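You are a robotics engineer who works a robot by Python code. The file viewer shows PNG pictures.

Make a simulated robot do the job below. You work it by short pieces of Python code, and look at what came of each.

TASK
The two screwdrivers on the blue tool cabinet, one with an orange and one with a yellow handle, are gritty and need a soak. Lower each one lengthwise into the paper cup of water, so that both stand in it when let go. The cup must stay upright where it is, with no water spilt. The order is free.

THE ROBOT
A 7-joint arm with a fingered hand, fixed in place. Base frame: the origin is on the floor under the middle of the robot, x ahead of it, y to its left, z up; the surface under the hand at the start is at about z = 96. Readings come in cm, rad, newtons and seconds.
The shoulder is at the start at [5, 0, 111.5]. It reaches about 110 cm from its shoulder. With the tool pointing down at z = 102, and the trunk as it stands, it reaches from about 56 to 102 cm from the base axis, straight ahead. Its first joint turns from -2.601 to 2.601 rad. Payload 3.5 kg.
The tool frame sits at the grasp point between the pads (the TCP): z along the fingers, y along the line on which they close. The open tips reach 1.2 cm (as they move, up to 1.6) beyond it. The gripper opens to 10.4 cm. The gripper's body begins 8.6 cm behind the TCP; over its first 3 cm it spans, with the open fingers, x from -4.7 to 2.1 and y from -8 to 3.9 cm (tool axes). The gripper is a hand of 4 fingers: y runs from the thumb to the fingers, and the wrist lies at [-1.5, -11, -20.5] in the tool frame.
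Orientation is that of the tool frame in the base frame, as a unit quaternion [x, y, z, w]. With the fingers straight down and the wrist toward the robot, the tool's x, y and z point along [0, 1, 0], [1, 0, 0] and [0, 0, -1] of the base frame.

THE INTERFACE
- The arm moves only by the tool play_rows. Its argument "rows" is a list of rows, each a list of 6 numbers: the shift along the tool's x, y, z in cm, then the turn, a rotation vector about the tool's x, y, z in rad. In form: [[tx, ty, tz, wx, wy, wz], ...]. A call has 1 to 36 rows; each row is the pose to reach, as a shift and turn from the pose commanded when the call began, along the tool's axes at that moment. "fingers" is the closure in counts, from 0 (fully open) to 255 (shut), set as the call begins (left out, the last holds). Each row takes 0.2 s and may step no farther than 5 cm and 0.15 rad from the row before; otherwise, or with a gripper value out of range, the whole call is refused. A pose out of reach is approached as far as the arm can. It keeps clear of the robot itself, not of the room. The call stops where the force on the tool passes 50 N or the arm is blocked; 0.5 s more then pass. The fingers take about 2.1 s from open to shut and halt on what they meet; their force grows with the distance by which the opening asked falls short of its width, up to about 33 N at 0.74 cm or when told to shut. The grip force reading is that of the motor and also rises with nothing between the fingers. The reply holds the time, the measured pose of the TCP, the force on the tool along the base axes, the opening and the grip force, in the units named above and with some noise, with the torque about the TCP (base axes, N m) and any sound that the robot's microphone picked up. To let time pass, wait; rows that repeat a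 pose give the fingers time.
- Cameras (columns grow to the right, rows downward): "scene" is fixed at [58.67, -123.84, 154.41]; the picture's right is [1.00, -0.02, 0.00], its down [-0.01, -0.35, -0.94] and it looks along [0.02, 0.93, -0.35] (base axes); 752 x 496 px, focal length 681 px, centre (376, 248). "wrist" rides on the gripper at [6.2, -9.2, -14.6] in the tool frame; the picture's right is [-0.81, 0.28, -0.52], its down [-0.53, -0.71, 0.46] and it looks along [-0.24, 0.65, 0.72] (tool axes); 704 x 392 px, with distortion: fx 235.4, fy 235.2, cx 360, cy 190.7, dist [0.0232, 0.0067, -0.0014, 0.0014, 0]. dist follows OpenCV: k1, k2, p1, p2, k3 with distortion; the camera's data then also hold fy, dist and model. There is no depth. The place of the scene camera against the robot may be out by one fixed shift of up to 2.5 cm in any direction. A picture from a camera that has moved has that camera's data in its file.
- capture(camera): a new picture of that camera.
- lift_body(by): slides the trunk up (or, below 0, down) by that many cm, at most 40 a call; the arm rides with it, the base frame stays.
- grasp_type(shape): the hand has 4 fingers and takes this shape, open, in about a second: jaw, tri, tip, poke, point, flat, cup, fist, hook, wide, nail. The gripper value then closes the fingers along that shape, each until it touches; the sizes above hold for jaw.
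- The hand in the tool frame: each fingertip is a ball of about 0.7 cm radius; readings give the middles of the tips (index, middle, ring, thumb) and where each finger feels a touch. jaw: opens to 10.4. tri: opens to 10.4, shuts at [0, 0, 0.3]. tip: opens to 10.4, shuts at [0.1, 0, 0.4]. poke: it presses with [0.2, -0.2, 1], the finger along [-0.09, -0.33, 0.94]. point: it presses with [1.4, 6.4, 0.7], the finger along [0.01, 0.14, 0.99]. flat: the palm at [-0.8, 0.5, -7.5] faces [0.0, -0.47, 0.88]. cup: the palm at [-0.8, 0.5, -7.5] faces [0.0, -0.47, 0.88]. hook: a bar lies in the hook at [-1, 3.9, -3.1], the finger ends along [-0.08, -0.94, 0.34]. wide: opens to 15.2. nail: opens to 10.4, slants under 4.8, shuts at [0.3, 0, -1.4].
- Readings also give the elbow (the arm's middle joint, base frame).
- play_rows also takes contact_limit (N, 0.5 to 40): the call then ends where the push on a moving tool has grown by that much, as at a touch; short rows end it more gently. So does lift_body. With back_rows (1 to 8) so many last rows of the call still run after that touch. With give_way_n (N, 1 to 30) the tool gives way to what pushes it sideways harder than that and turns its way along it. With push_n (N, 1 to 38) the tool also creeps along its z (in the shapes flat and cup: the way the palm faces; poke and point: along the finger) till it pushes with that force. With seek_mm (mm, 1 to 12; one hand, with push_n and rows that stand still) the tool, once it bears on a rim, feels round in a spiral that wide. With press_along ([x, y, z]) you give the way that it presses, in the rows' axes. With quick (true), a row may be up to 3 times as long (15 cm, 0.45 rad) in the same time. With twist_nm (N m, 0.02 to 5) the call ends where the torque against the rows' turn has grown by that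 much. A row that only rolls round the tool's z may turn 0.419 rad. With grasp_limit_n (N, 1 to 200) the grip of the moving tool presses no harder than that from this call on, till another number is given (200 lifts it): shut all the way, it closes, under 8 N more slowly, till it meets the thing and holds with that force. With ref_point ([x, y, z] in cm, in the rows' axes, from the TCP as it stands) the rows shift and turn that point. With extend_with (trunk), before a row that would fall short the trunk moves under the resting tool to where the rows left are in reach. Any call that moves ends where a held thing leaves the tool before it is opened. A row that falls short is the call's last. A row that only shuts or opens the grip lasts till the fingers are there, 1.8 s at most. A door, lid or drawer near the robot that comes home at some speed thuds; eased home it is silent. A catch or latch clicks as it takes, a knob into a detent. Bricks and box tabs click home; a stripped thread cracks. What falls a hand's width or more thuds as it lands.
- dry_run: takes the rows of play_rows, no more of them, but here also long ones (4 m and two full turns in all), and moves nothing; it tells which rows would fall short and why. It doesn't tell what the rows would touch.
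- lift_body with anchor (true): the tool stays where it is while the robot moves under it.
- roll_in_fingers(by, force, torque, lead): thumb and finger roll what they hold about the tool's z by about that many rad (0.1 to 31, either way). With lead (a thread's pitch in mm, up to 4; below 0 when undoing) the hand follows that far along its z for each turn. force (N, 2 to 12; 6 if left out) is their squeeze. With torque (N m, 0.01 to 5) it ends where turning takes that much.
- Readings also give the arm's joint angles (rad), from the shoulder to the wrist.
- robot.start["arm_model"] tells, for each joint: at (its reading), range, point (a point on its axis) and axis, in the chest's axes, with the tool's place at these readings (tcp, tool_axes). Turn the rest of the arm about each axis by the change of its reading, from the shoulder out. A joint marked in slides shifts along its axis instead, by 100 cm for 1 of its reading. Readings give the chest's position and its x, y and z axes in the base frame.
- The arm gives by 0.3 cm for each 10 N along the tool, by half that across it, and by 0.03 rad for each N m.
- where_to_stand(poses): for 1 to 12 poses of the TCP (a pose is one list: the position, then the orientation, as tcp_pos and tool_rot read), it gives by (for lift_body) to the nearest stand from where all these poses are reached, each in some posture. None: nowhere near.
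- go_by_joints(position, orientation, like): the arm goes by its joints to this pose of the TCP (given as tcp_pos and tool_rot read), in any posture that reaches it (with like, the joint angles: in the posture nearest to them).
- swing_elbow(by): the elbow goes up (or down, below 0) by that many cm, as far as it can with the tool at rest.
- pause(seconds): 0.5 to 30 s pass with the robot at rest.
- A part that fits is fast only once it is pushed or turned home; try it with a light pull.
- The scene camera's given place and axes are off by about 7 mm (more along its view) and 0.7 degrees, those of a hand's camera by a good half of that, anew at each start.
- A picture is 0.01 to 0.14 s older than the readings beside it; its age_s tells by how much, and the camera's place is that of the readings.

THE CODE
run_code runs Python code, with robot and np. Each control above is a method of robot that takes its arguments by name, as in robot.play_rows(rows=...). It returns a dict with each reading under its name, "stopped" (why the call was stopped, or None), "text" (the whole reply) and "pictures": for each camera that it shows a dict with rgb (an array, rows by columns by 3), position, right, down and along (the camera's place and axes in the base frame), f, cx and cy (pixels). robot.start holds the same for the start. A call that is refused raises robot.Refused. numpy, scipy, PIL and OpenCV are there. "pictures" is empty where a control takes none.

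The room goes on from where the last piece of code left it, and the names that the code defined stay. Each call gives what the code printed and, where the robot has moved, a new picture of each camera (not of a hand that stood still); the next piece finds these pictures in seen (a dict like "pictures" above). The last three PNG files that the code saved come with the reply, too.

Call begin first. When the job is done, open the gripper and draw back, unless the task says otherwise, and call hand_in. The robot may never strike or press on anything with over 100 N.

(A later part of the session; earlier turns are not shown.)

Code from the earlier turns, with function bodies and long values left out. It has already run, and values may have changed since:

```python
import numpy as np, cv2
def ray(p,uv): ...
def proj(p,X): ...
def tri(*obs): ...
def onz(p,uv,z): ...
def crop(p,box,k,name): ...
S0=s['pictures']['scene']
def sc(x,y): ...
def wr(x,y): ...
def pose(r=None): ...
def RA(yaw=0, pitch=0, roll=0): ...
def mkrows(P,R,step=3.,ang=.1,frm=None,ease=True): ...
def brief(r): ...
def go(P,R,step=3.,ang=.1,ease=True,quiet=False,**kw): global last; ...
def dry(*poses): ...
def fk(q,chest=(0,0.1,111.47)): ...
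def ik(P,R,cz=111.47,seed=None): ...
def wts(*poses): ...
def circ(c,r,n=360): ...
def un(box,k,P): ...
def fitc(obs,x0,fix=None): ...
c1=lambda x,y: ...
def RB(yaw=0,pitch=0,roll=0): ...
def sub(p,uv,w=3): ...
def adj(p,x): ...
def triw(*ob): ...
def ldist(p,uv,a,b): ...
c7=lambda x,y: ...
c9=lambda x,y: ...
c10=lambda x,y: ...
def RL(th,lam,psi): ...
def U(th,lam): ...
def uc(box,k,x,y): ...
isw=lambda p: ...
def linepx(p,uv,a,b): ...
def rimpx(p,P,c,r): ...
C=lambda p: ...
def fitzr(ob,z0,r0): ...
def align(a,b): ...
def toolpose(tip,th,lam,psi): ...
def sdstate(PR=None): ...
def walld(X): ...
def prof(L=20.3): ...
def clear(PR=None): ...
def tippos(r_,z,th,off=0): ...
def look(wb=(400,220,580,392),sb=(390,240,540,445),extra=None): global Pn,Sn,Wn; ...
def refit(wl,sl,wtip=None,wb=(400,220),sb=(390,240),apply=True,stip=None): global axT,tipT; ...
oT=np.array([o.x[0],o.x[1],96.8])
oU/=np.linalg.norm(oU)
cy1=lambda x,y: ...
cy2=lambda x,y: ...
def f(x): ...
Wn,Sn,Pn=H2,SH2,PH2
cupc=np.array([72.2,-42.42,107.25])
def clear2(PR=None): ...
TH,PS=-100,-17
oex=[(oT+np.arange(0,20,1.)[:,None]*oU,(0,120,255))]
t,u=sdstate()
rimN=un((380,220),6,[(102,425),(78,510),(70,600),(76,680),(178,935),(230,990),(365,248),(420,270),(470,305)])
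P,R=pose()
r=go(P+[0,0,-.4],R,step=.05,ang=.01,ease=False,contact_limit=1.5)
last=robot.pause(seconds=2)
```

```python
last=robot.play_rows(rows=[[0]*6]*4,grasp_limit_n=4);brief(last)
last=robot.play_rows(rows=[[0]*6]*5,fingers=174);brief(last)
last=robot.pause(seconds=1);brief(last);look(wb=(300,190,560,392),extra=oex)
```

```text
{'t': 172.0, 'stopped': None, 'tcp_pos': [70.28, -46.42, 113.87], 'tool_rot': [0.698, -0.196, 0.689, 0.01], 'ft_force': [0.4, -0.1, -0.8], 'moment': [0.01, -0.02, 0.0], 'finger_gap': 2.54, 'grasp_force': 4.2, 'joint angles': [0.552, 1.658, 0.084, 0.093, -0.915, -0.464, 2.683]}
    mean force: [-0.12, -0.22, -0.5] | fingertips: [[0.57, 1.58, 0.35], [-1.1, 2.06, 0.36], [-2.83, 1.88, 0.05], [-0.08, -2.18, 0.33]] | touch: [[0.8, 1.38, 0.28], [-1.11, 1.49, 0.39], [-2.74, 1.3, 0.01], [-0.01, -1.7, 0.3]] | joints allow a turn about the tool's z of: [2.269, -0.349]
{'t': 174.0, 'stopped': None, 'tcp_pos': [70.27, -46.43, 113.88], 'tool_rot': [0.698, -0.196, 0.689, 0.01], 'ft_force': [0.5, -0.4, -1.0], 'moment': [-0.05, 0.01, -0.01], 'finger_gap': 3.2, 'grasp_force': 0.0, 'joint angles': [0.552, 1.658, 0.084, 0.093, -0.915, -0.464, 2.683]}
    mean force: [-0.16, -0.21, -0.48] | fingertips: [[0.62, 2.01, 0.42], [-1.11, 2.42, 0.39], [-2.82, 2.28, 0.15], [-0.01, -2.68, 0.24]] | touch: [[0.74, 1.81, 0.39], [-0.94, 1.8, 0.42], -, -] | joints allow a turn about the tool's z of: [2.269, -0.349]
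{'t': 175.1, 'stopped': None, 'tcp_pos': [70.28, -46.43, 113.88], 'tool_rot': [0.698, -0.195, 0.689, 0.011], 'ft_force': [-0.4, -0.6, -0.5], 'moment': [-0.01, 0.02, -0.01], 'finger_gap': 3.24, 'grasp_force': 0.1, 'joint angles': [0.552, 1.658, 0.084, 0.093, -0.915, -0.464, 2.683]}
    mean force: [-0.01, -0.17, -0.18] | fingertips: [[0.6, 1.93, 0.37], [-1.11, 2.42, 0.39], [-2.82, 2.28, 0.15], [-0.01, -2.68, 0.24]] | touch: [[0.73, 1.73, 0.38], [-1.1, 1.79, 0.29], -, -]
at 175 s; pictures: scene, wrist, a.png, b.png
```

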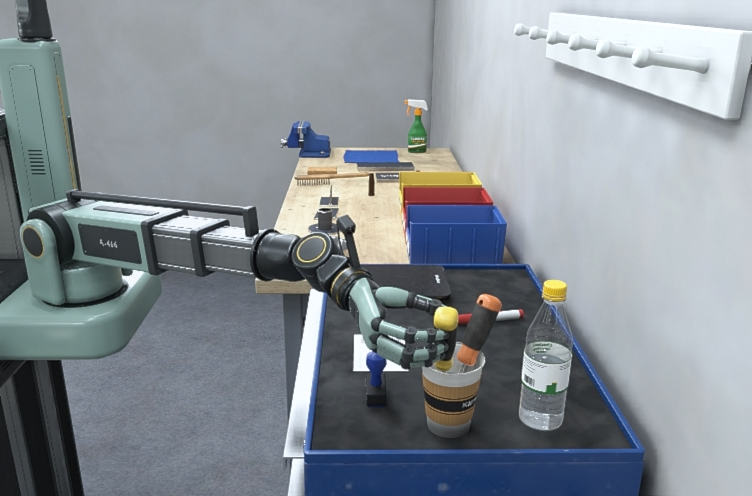

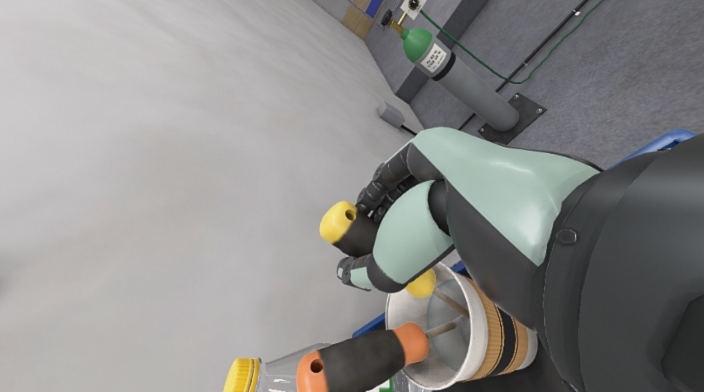

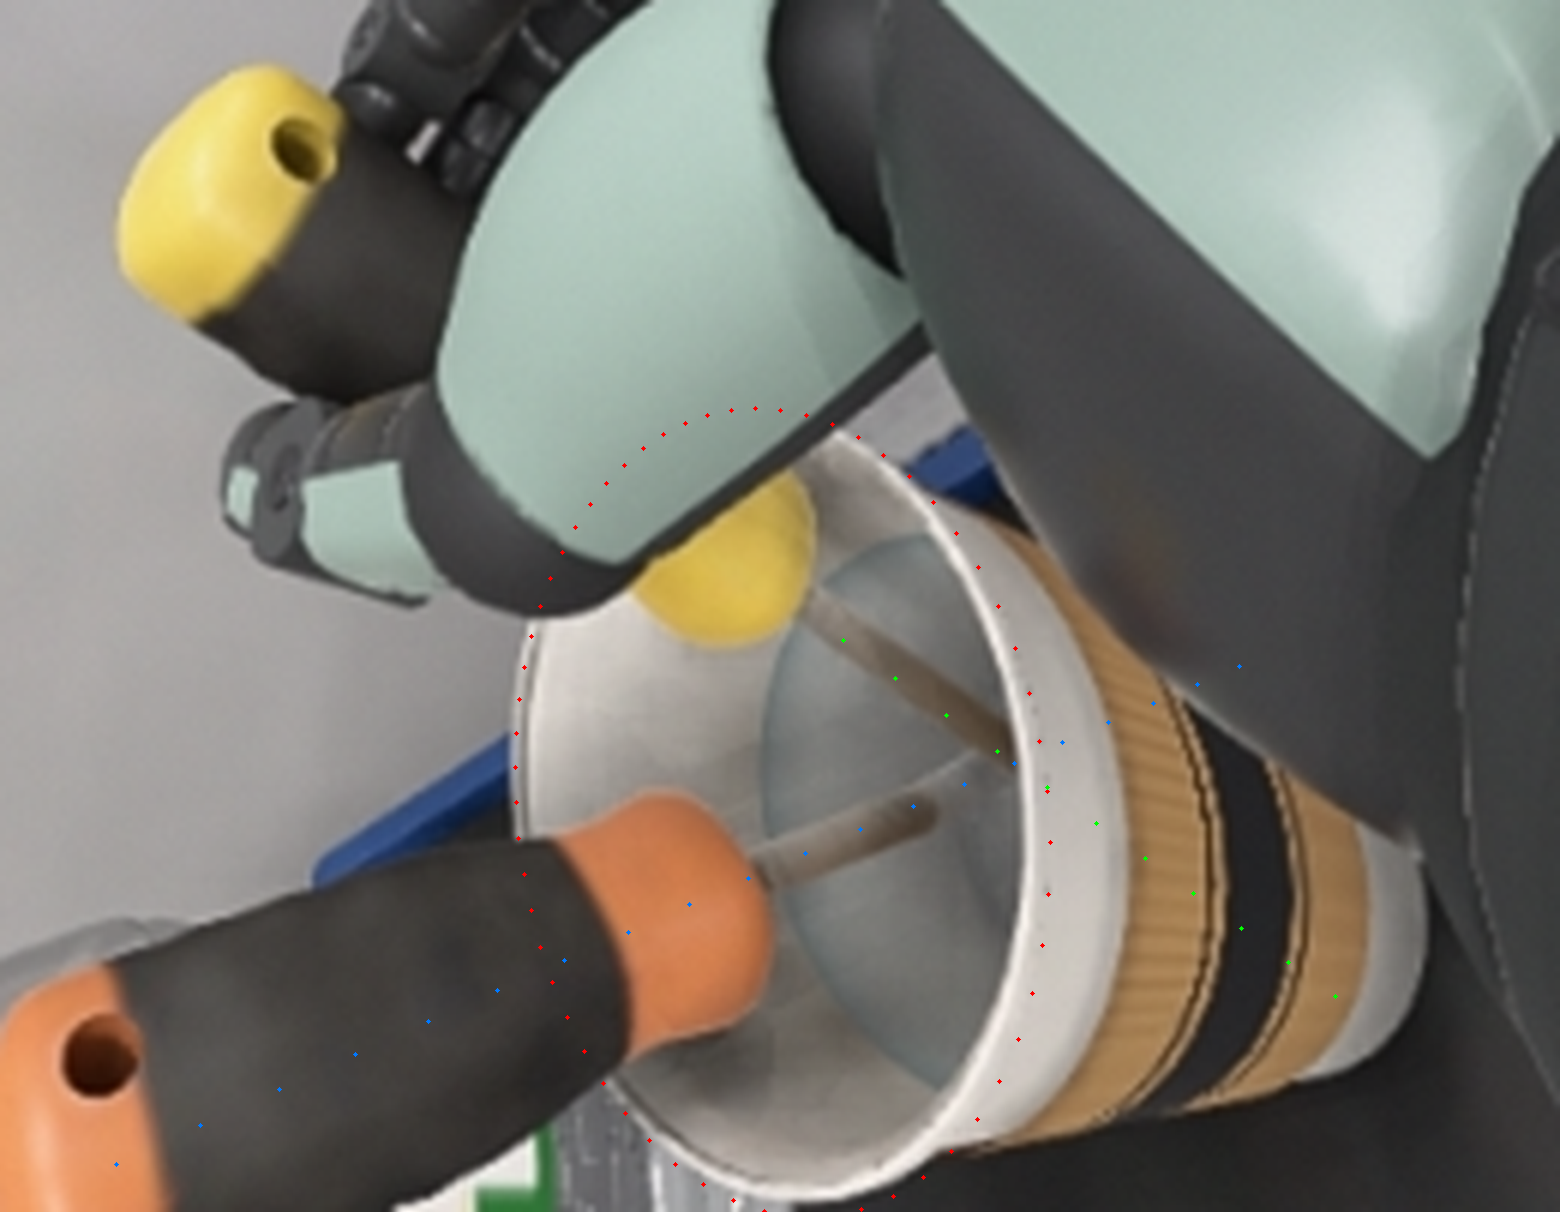

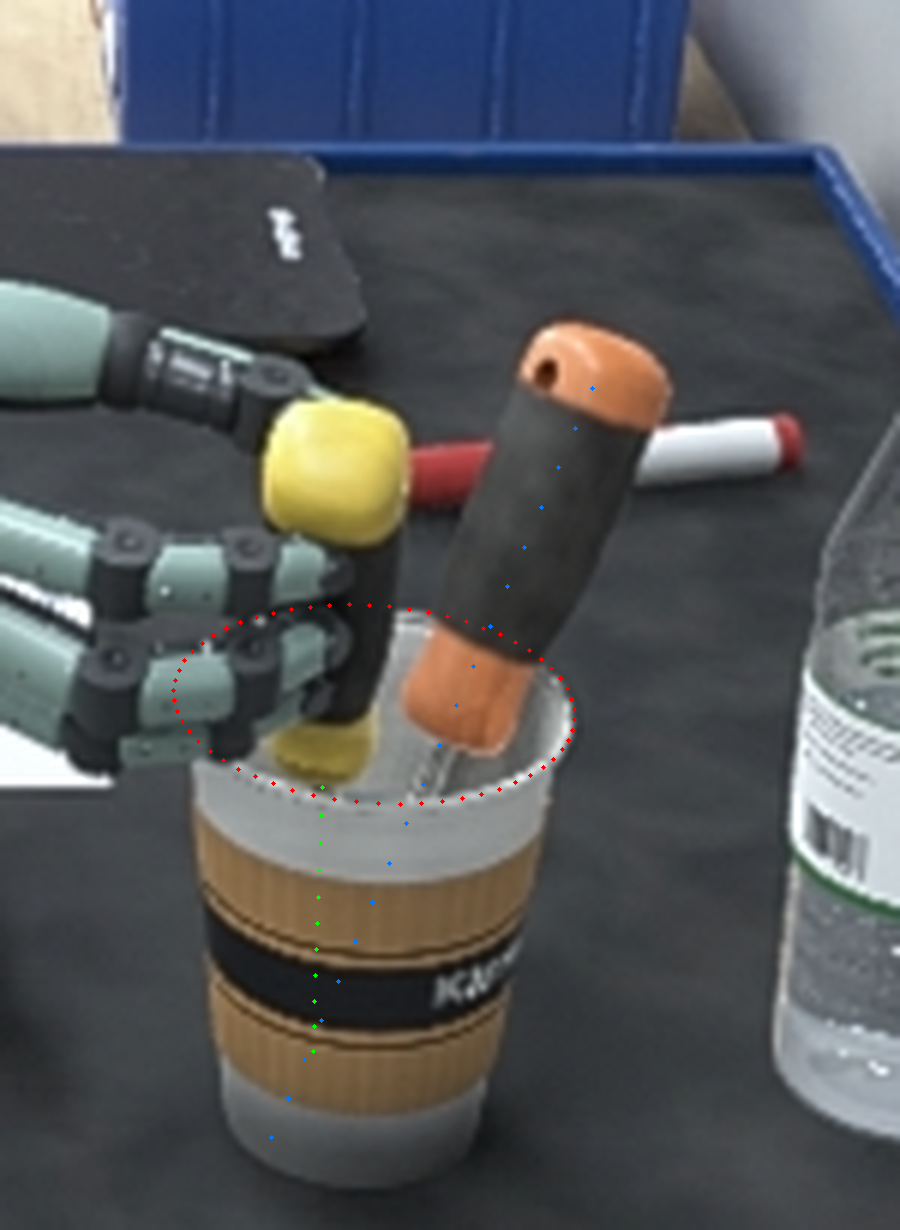

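```python
for c in (162,150,138,126):
    last=robot.play_rows(rows=[[0]*6]*4,fingers=c);print(c,last['finger_gap'],last.get('touch'),last['fingertips'])
last=robot.pause(seconds=1);brief(last);look(wb=(300,190,560,392),extra=oex)
```

```text
162 3.84 None [[0.54, 2.6, 0.41], [-1.04, 2.6, 0.34], [-2.82, 2.7, 0.08], [0.04, -2.73, 0.4]]
150 4.24 None [[0.59, 2.82, 0.36], [-1.11, 2.88, 0.37], [-2.88, 2.87, 0.01], [-0.01, -2.85, 0.26]]
138 4.69 None [[0.57, 3.12, 0.42], [-1.12, 3.07, 0.42], [-2.8, 3.08, 0.02], [0.07, -3.22, 0.25]]
126 5.16 None [[0.66, 3.3, 0.37], [-1.07, 3.34, 0.36], [-2.82, 3.42, 0.01], [0.02, -3.42, 0.29]]
{'t': 181.0, 'stopped': None, 'tcp_pos': [70.28, -46.42, 113.89], 'tool_rot': [0.698, -0.195, 0.689, 0.01], 'ft_force': [0.3, -0.1, -0.2], 'moment': [0.01, 0.01, -0.01], 'finger_gap': 5.16, 'grasp_force': 0.1, 'joint angles': [0.552, 1.658, 0.084, 0.093, -0.915, -0.464, 2.683]}
    mean force: [-0.25, -0.17, -0.01] | fingertips: [[0.66, 3.3, 0.37], [-1.07, 3.34, 0.36], [-2.82, 3.42, 0.01], [0.02, -3.42, 0.29]]
at 181 s; pictures: scene, wrist, a.png, b.png
```

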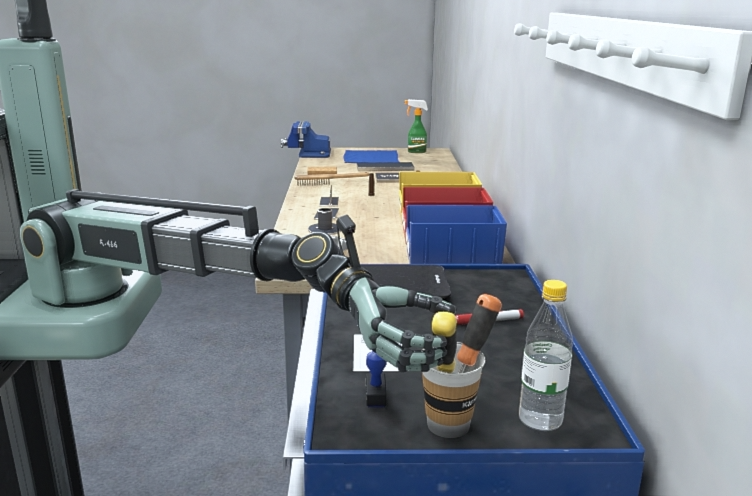

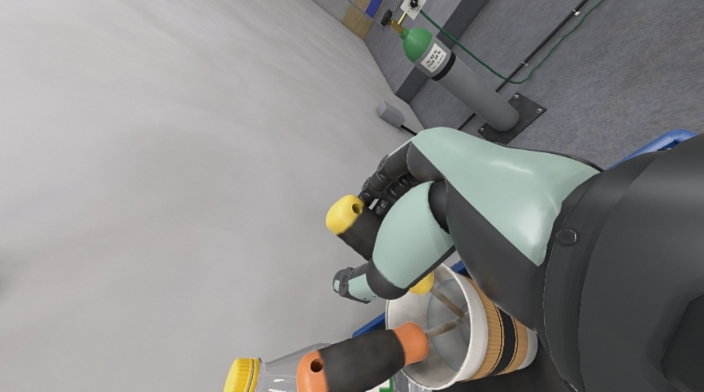

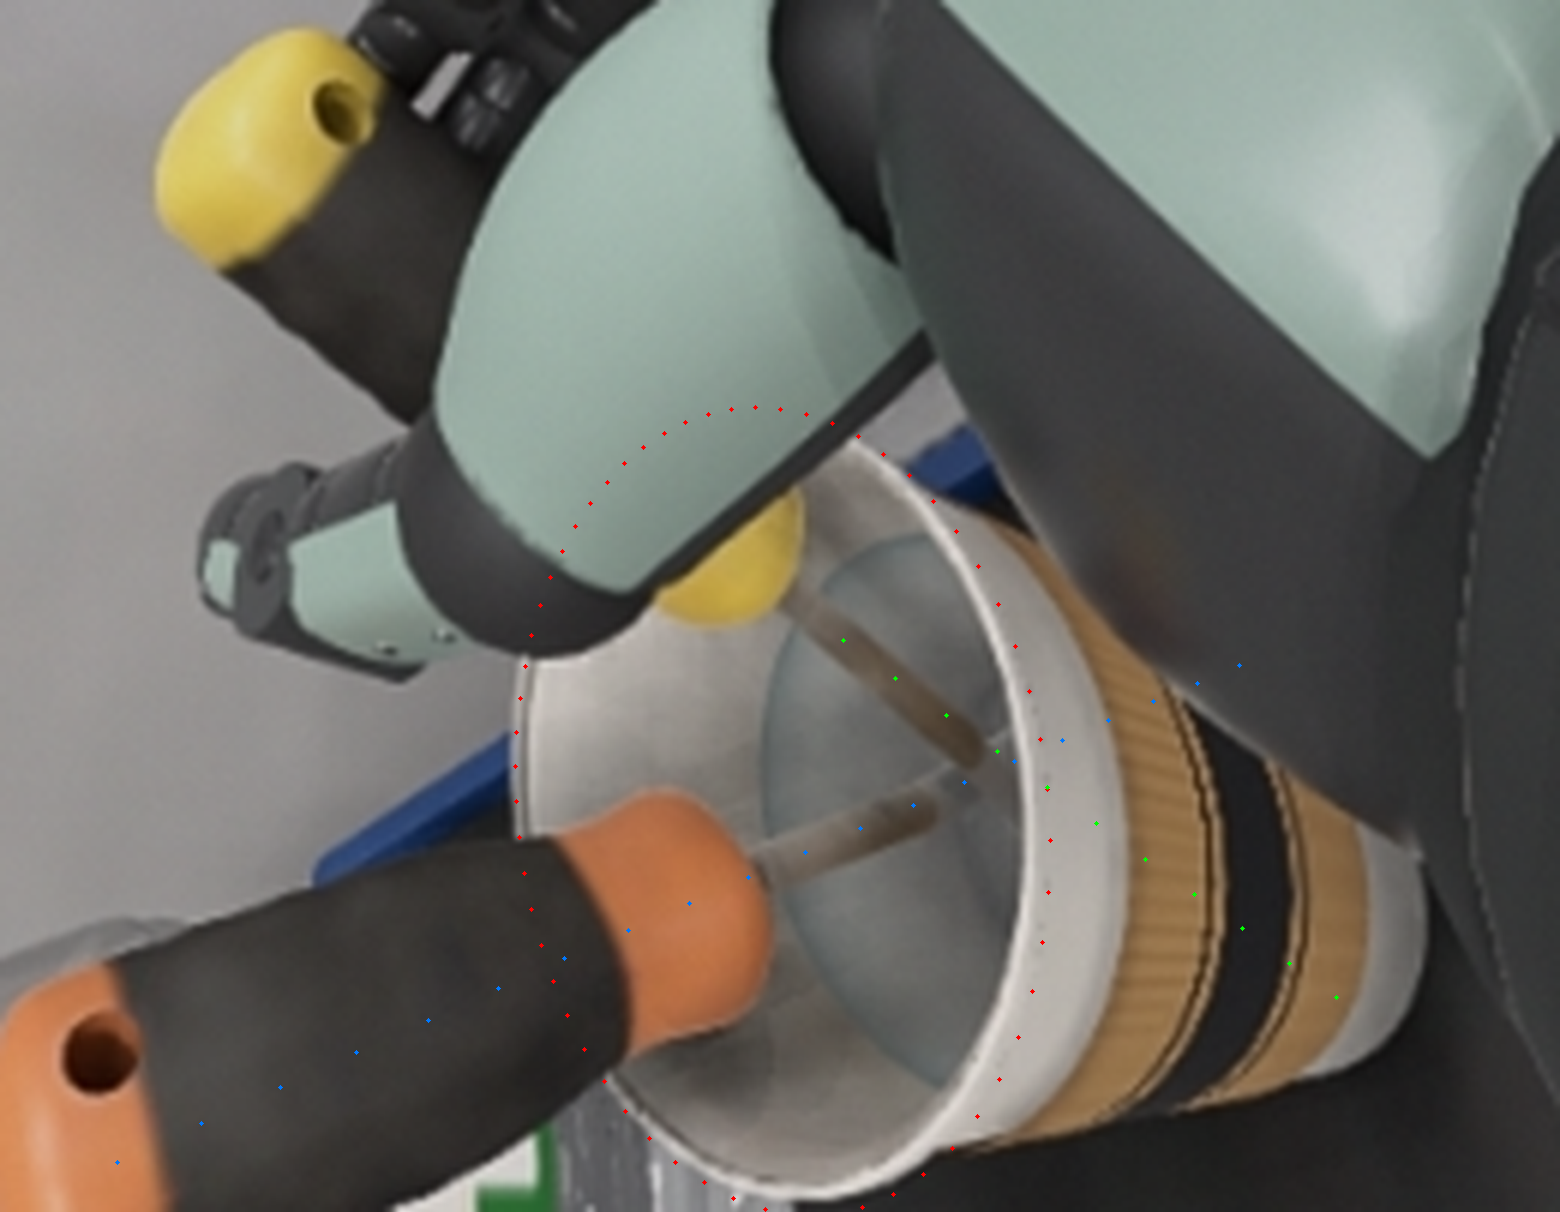

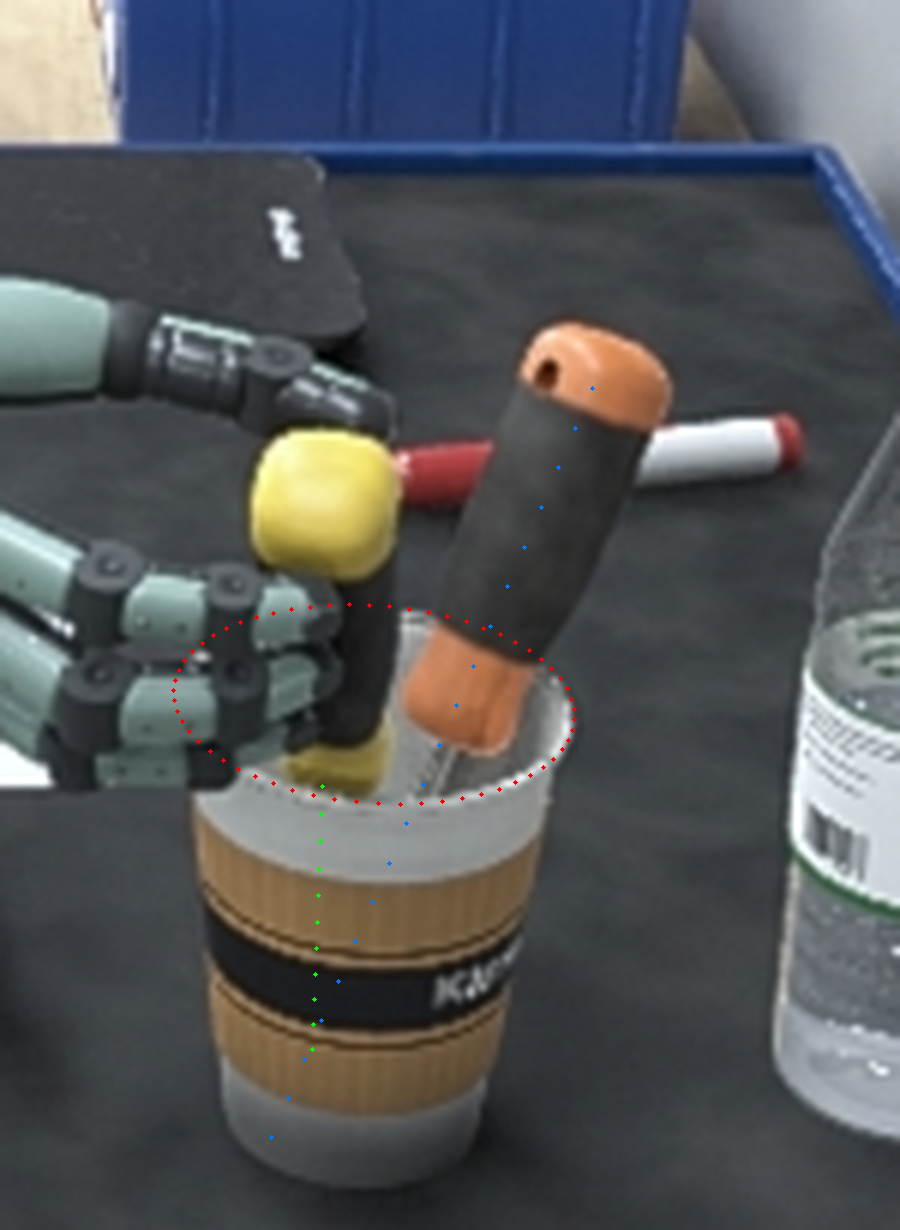

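```python
Sa=Sn
last=robot.play_rows(rows=[[0]*6]*4,fingers=110)
P,R=pose()
r=go(P+R.apply([.4,.8,0]),R,step=.15,ease=False)
last=robot.pause(seconds=1);brief(last);look(wb=(300,170,560,392),extra=oex)
```

```text
{'t': 183.8, 'stopped': None, 'tcp_pos': [69.98, -47.21, 113.97], 'tool_rot': [0.699, -0.195, 0.688, 0.01], 'ft_force': [-0.5, 0.7, -0.3], 'moment': [0.0, -0.02, 0.02], 'finger_gap': 5.74, 'grasp_force': 0.1, 'joint angles': [0.565, 1.658, 0.084, 0.093, -0.895, -0.454, 2.663]}
    fingertips: [[0.54, 3.61, 0.42], [-1.12, 3.7, 0.38], [-2.79, 3.77, -0.03], [-0.06, -3.75, 0.37]] | joints allow a turn about the tool's z of: [2.269, -0.349]
{'t': 184.8, 'stopped': None, 'tcp_pos': [70.02, -47.24, 114.01], 'tool_rot': [0.698, -0.195, 0.689, 0.01], 'ft_force': [-0.4, 0.7, -1.2], 'moment': [0.04, -0.02, -0.04], 'finger_gap': 5.74, 'grasp_force': 0.2, 'joint angles': [0.565, 1.658, 0.084, 0.093, -0.894, -0.454, 2.662]}
    mean force: [0.19, -0.06, -0.23] | fingertips: [[0.54, 3.61, 0.42], [-1.12, 3.7, 0.38], [-2.79, 3.77, -0.03], [-0.06, -3.75, 0.37]]
at 185 s; pictures: scene, wrist, a.png, b.png
```

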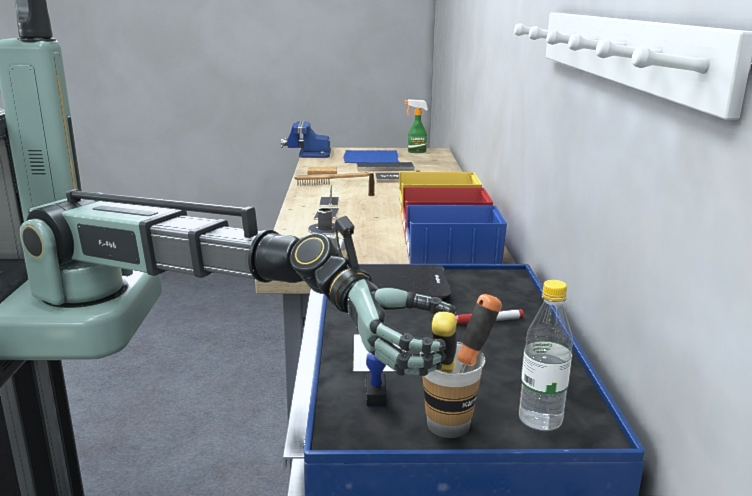

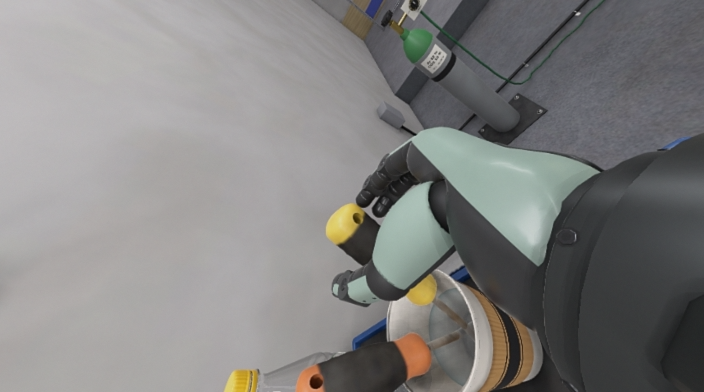

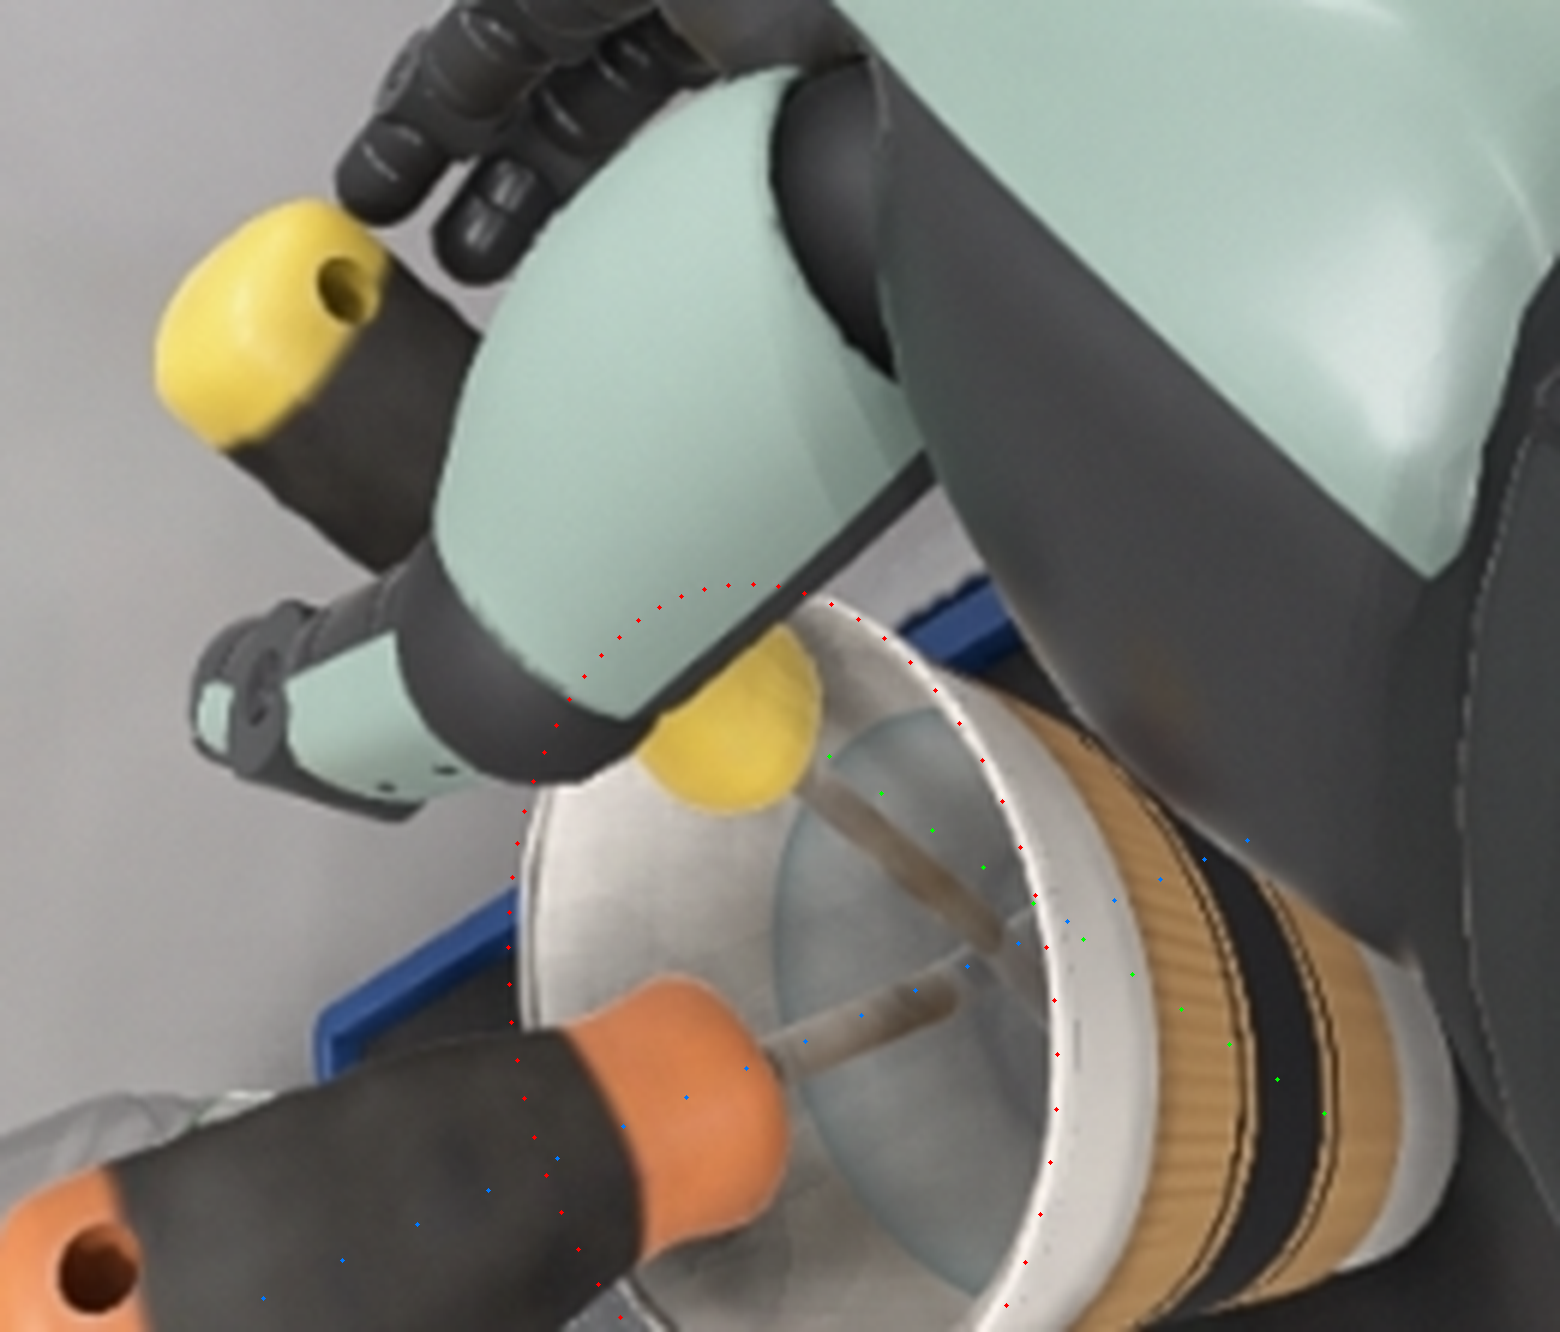

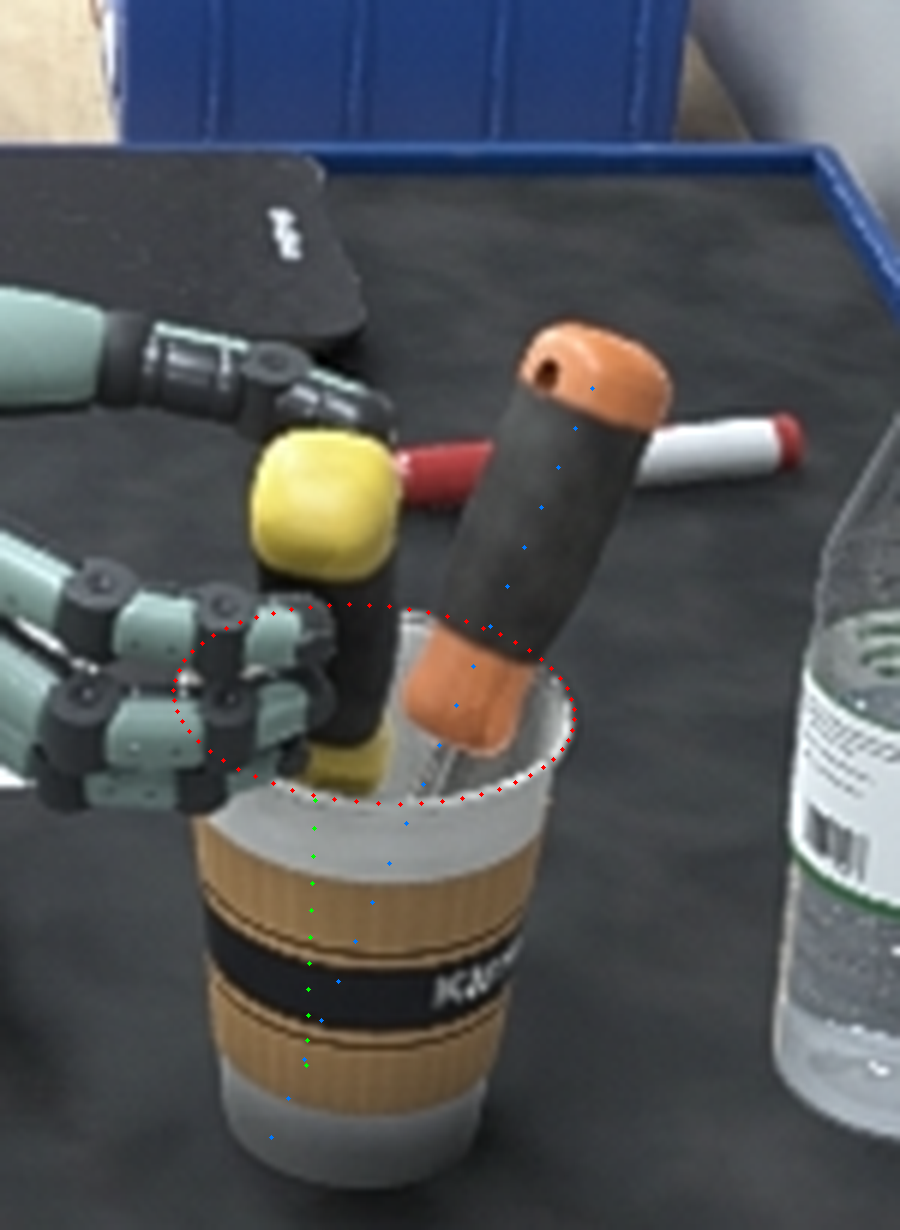

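```python
P,R=pose()
r=go(P+R.apply([.8,0,-5.5]),R,step=.6,quiet=True,contact_limit=4);print(r['stopped'])
P,R=pose()
dry(([63,-42,126],RB(-5,55)))
r=go(P+[-1,1,7],R,step=1.5,quiet=True)
r=go([63,-42,127],RB(0,50),step=2,ang=.07,fingers=0)
last=robot.pause(seconds=3);brief(last)
Sf=robot.capture(camera='scene')['pictures']['scene'];crop(Sf,(290,240,660,480),4,'b.png')
Wf=robot.capture(camera='wrist')['pictures']['wrist'];crop(Wf,(200,200,500,392),5,'a.png')
```

```text
None
every row is in reach
fingertips at the last pose, as now bent (base frame): [[63.4, -45.7, 126.2], [62.5, -45.7, 124.9], [61.2, -45.6, 123.7], [63.6, -38.4, 125.8]]
{'t': 194.0, 'stopped': None, 'tcp_pos': [62.85, -41.95, 127.21], 'tool_rot': [0.905, -0.002, 0.425, -0.002], 'ft_force': [-0.1, 0.9, 0.2], 'moment': [0.0, -0.01, -0.01], 'finger_gap': 10.3, 'grasp_force': 0.0, 'joint angles': [0.644, 2.066, 0.089, 0.096, -0.131, -1.04, 1.243]}
    fingertips: [[0.65, 5.68, 0.38], [-1.23, 5.94, 0.43], [-2.77, 5.9, 0.13], [0.0, -5.89, 0.2]] | joints allow a turn about the tool's z of: [1.92, -3.665]
{'t': 197.0, 'stopped': None, 'tcp_pos': [62.86, -41.98, 127.26], 'tool_rot': [0.905, -0.002, 0.425, -0.003], 'ft_force': [0.4, 0.3, -0.3], 'moment': [-0.01, 0.03, -0.03], 'finger_gap': 10.3, 'grasp_force': 0.1, 'joint angles': [0.644, 2.066, 0.089, 0.096, -0.131, -1.04, 1.244]}
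    mean force: [0.03, -0.04, -0.17] | fingertips: [[0.65, 5.68, 0.38], [-1.23, 5.94, 0.43], [-2.77, 5.9, 0.13], [0.0, -5.89, 0.2]]
at 197 s; pictures: scene, wrist, b.png, a.png
```

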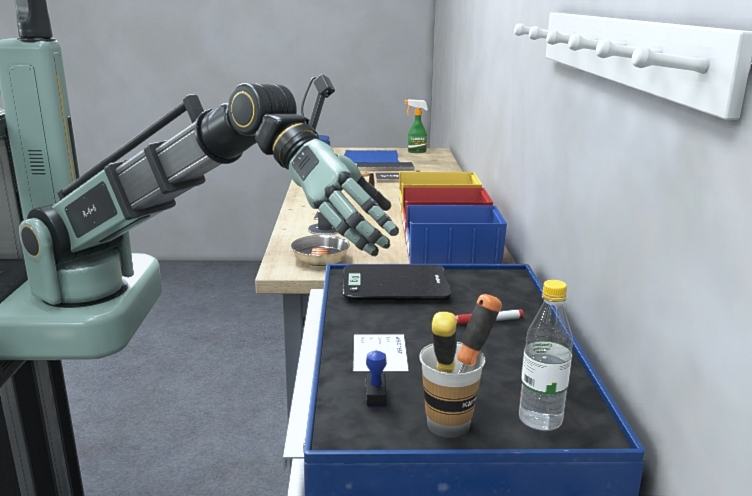

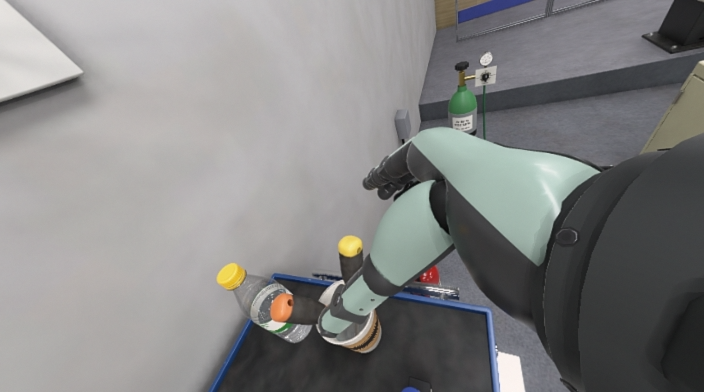

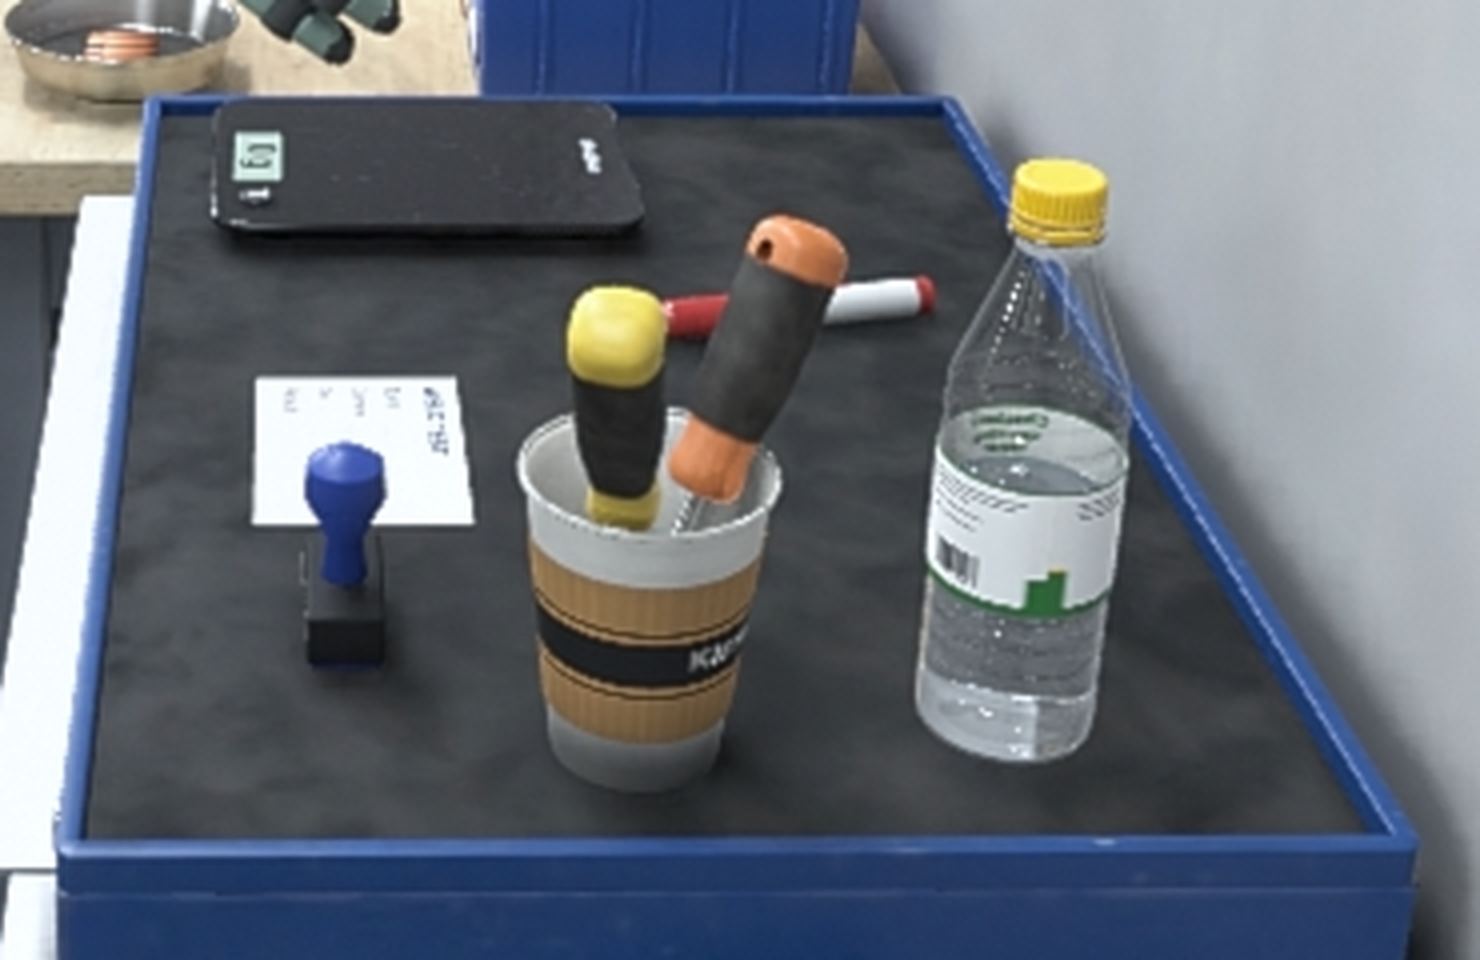

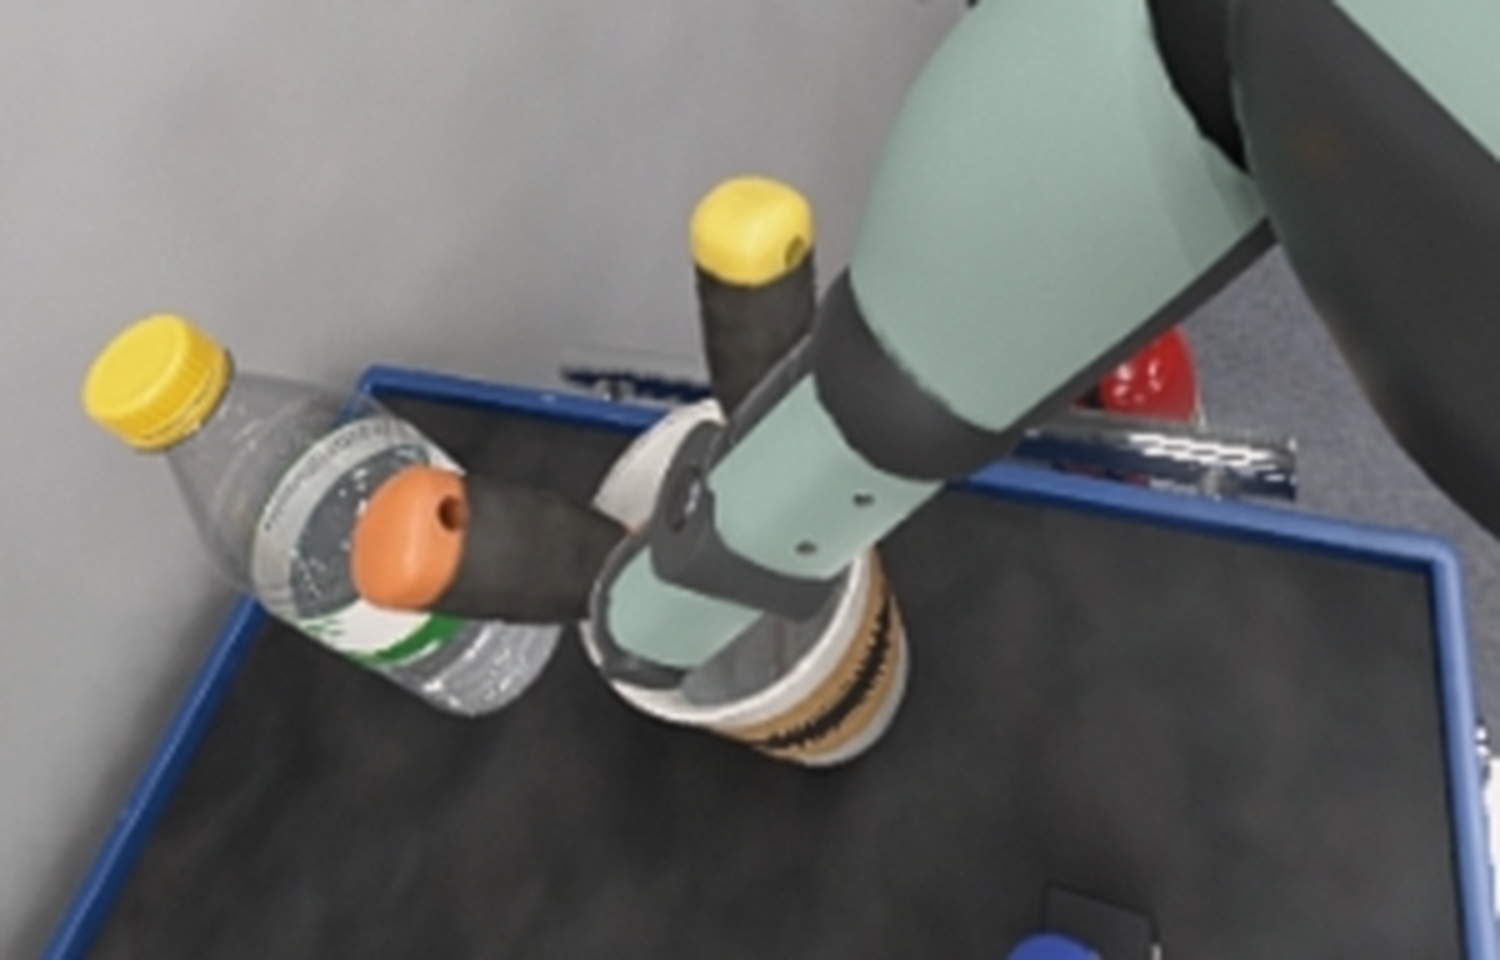

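```python
Rv=RB(80,8);Pv=np.array([65,-39.5,141])-Rv.apply([6.2,-9.2,-14.6]);print(Pv)
dry((Pv,Rv),([64,-20,128],RB(80,8)))
r=go(Pv,Rv,step=2,ang=.08,quiet=True)
last=robot.pause(seconds=.8)
Wt=robot.capture(camera='wrist')['pictures']['wrist'];u=proj(C(Wt),cupc)[0]
b=(int(u[0])-70,min(392-140,int(u[1])-80));crop(Wt,(b[0],b[1],b[0]+140,b[1]+140),7,'a.png')
r=go([63,-15,129],RB(80,8),step=3)
last=robot.pause(seconds=12)
Se=robot.capture(camera='scene')['pictures']['scene']
def shift(A,B,box):
    g=lambda p:cv2.cvtColor(p['rgb'],cv2.COLOR_RGB2GRAY)[box[1]:box[3],box[0]:box[2]].astype(np.float32)
    return np.round(cv2.phaseCorrelate(g(A),g(B))[0],2)
for n,box in dict(cup=(412,378,492,442),bottle=(512,275,580,435),stamp=(350,330,412,412),scale=(338,264,400,296),marker=(503,304,530,328)).items(): print(n,shift(S0,Se,box))
print('handles since release',shift(Sf,Se,(425,305,462,372)),shift(Sf,Se,(460,288,506,368)))
crop(Se,(290,240,660,480),4,'b.png')
```

```text
[ 73.34693067 -45.14289227 125.67921297]
every row is in reach
fingertips at the last pose, as now bent (base frame): [[69.8, -20.2, 127.6], [69.7, -22.0, 127.2], [69.4, -23.6, 127.3], [58.2, -18.8, 127.7]]
{'t': 208.6, 'stopped': None, 'tcp_pos': [62.81, -14.87, 128.97], 'tool_rot': [0.764, 0.642, 0.055, -0.042], 'ft_force': [0.0, 0.6, -0.6], 'moment': [0.0, -0.01, -0.02], 'finger_gap': 10.3, 'grasp_force': 0.0, 'joint angles': [0.356, 2.224, 0.106, 0.113, 0.22, -1.592, -0.059]}
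    fingertips: [[0.65, 5.68, 0.38], [-1.23, 5.94, 0.43], [-2.77, 5.9, 0.13], [0.0, -5.89, 0.2]] | joints allow a turn about the tool's z of: [1.396, -0.873]
cup [-0.04  0.01]
bottle [ 0.   -0.02]
stamp [ 0.03 -0.04]
scale [ 0.02 -0.02]
marker [ 0.51 -0.03]
handles since release [ 0.02 -0.01] [-0.02 -0.04]
at 221 s; pictures: scene, wrist, a.png, b.png
```

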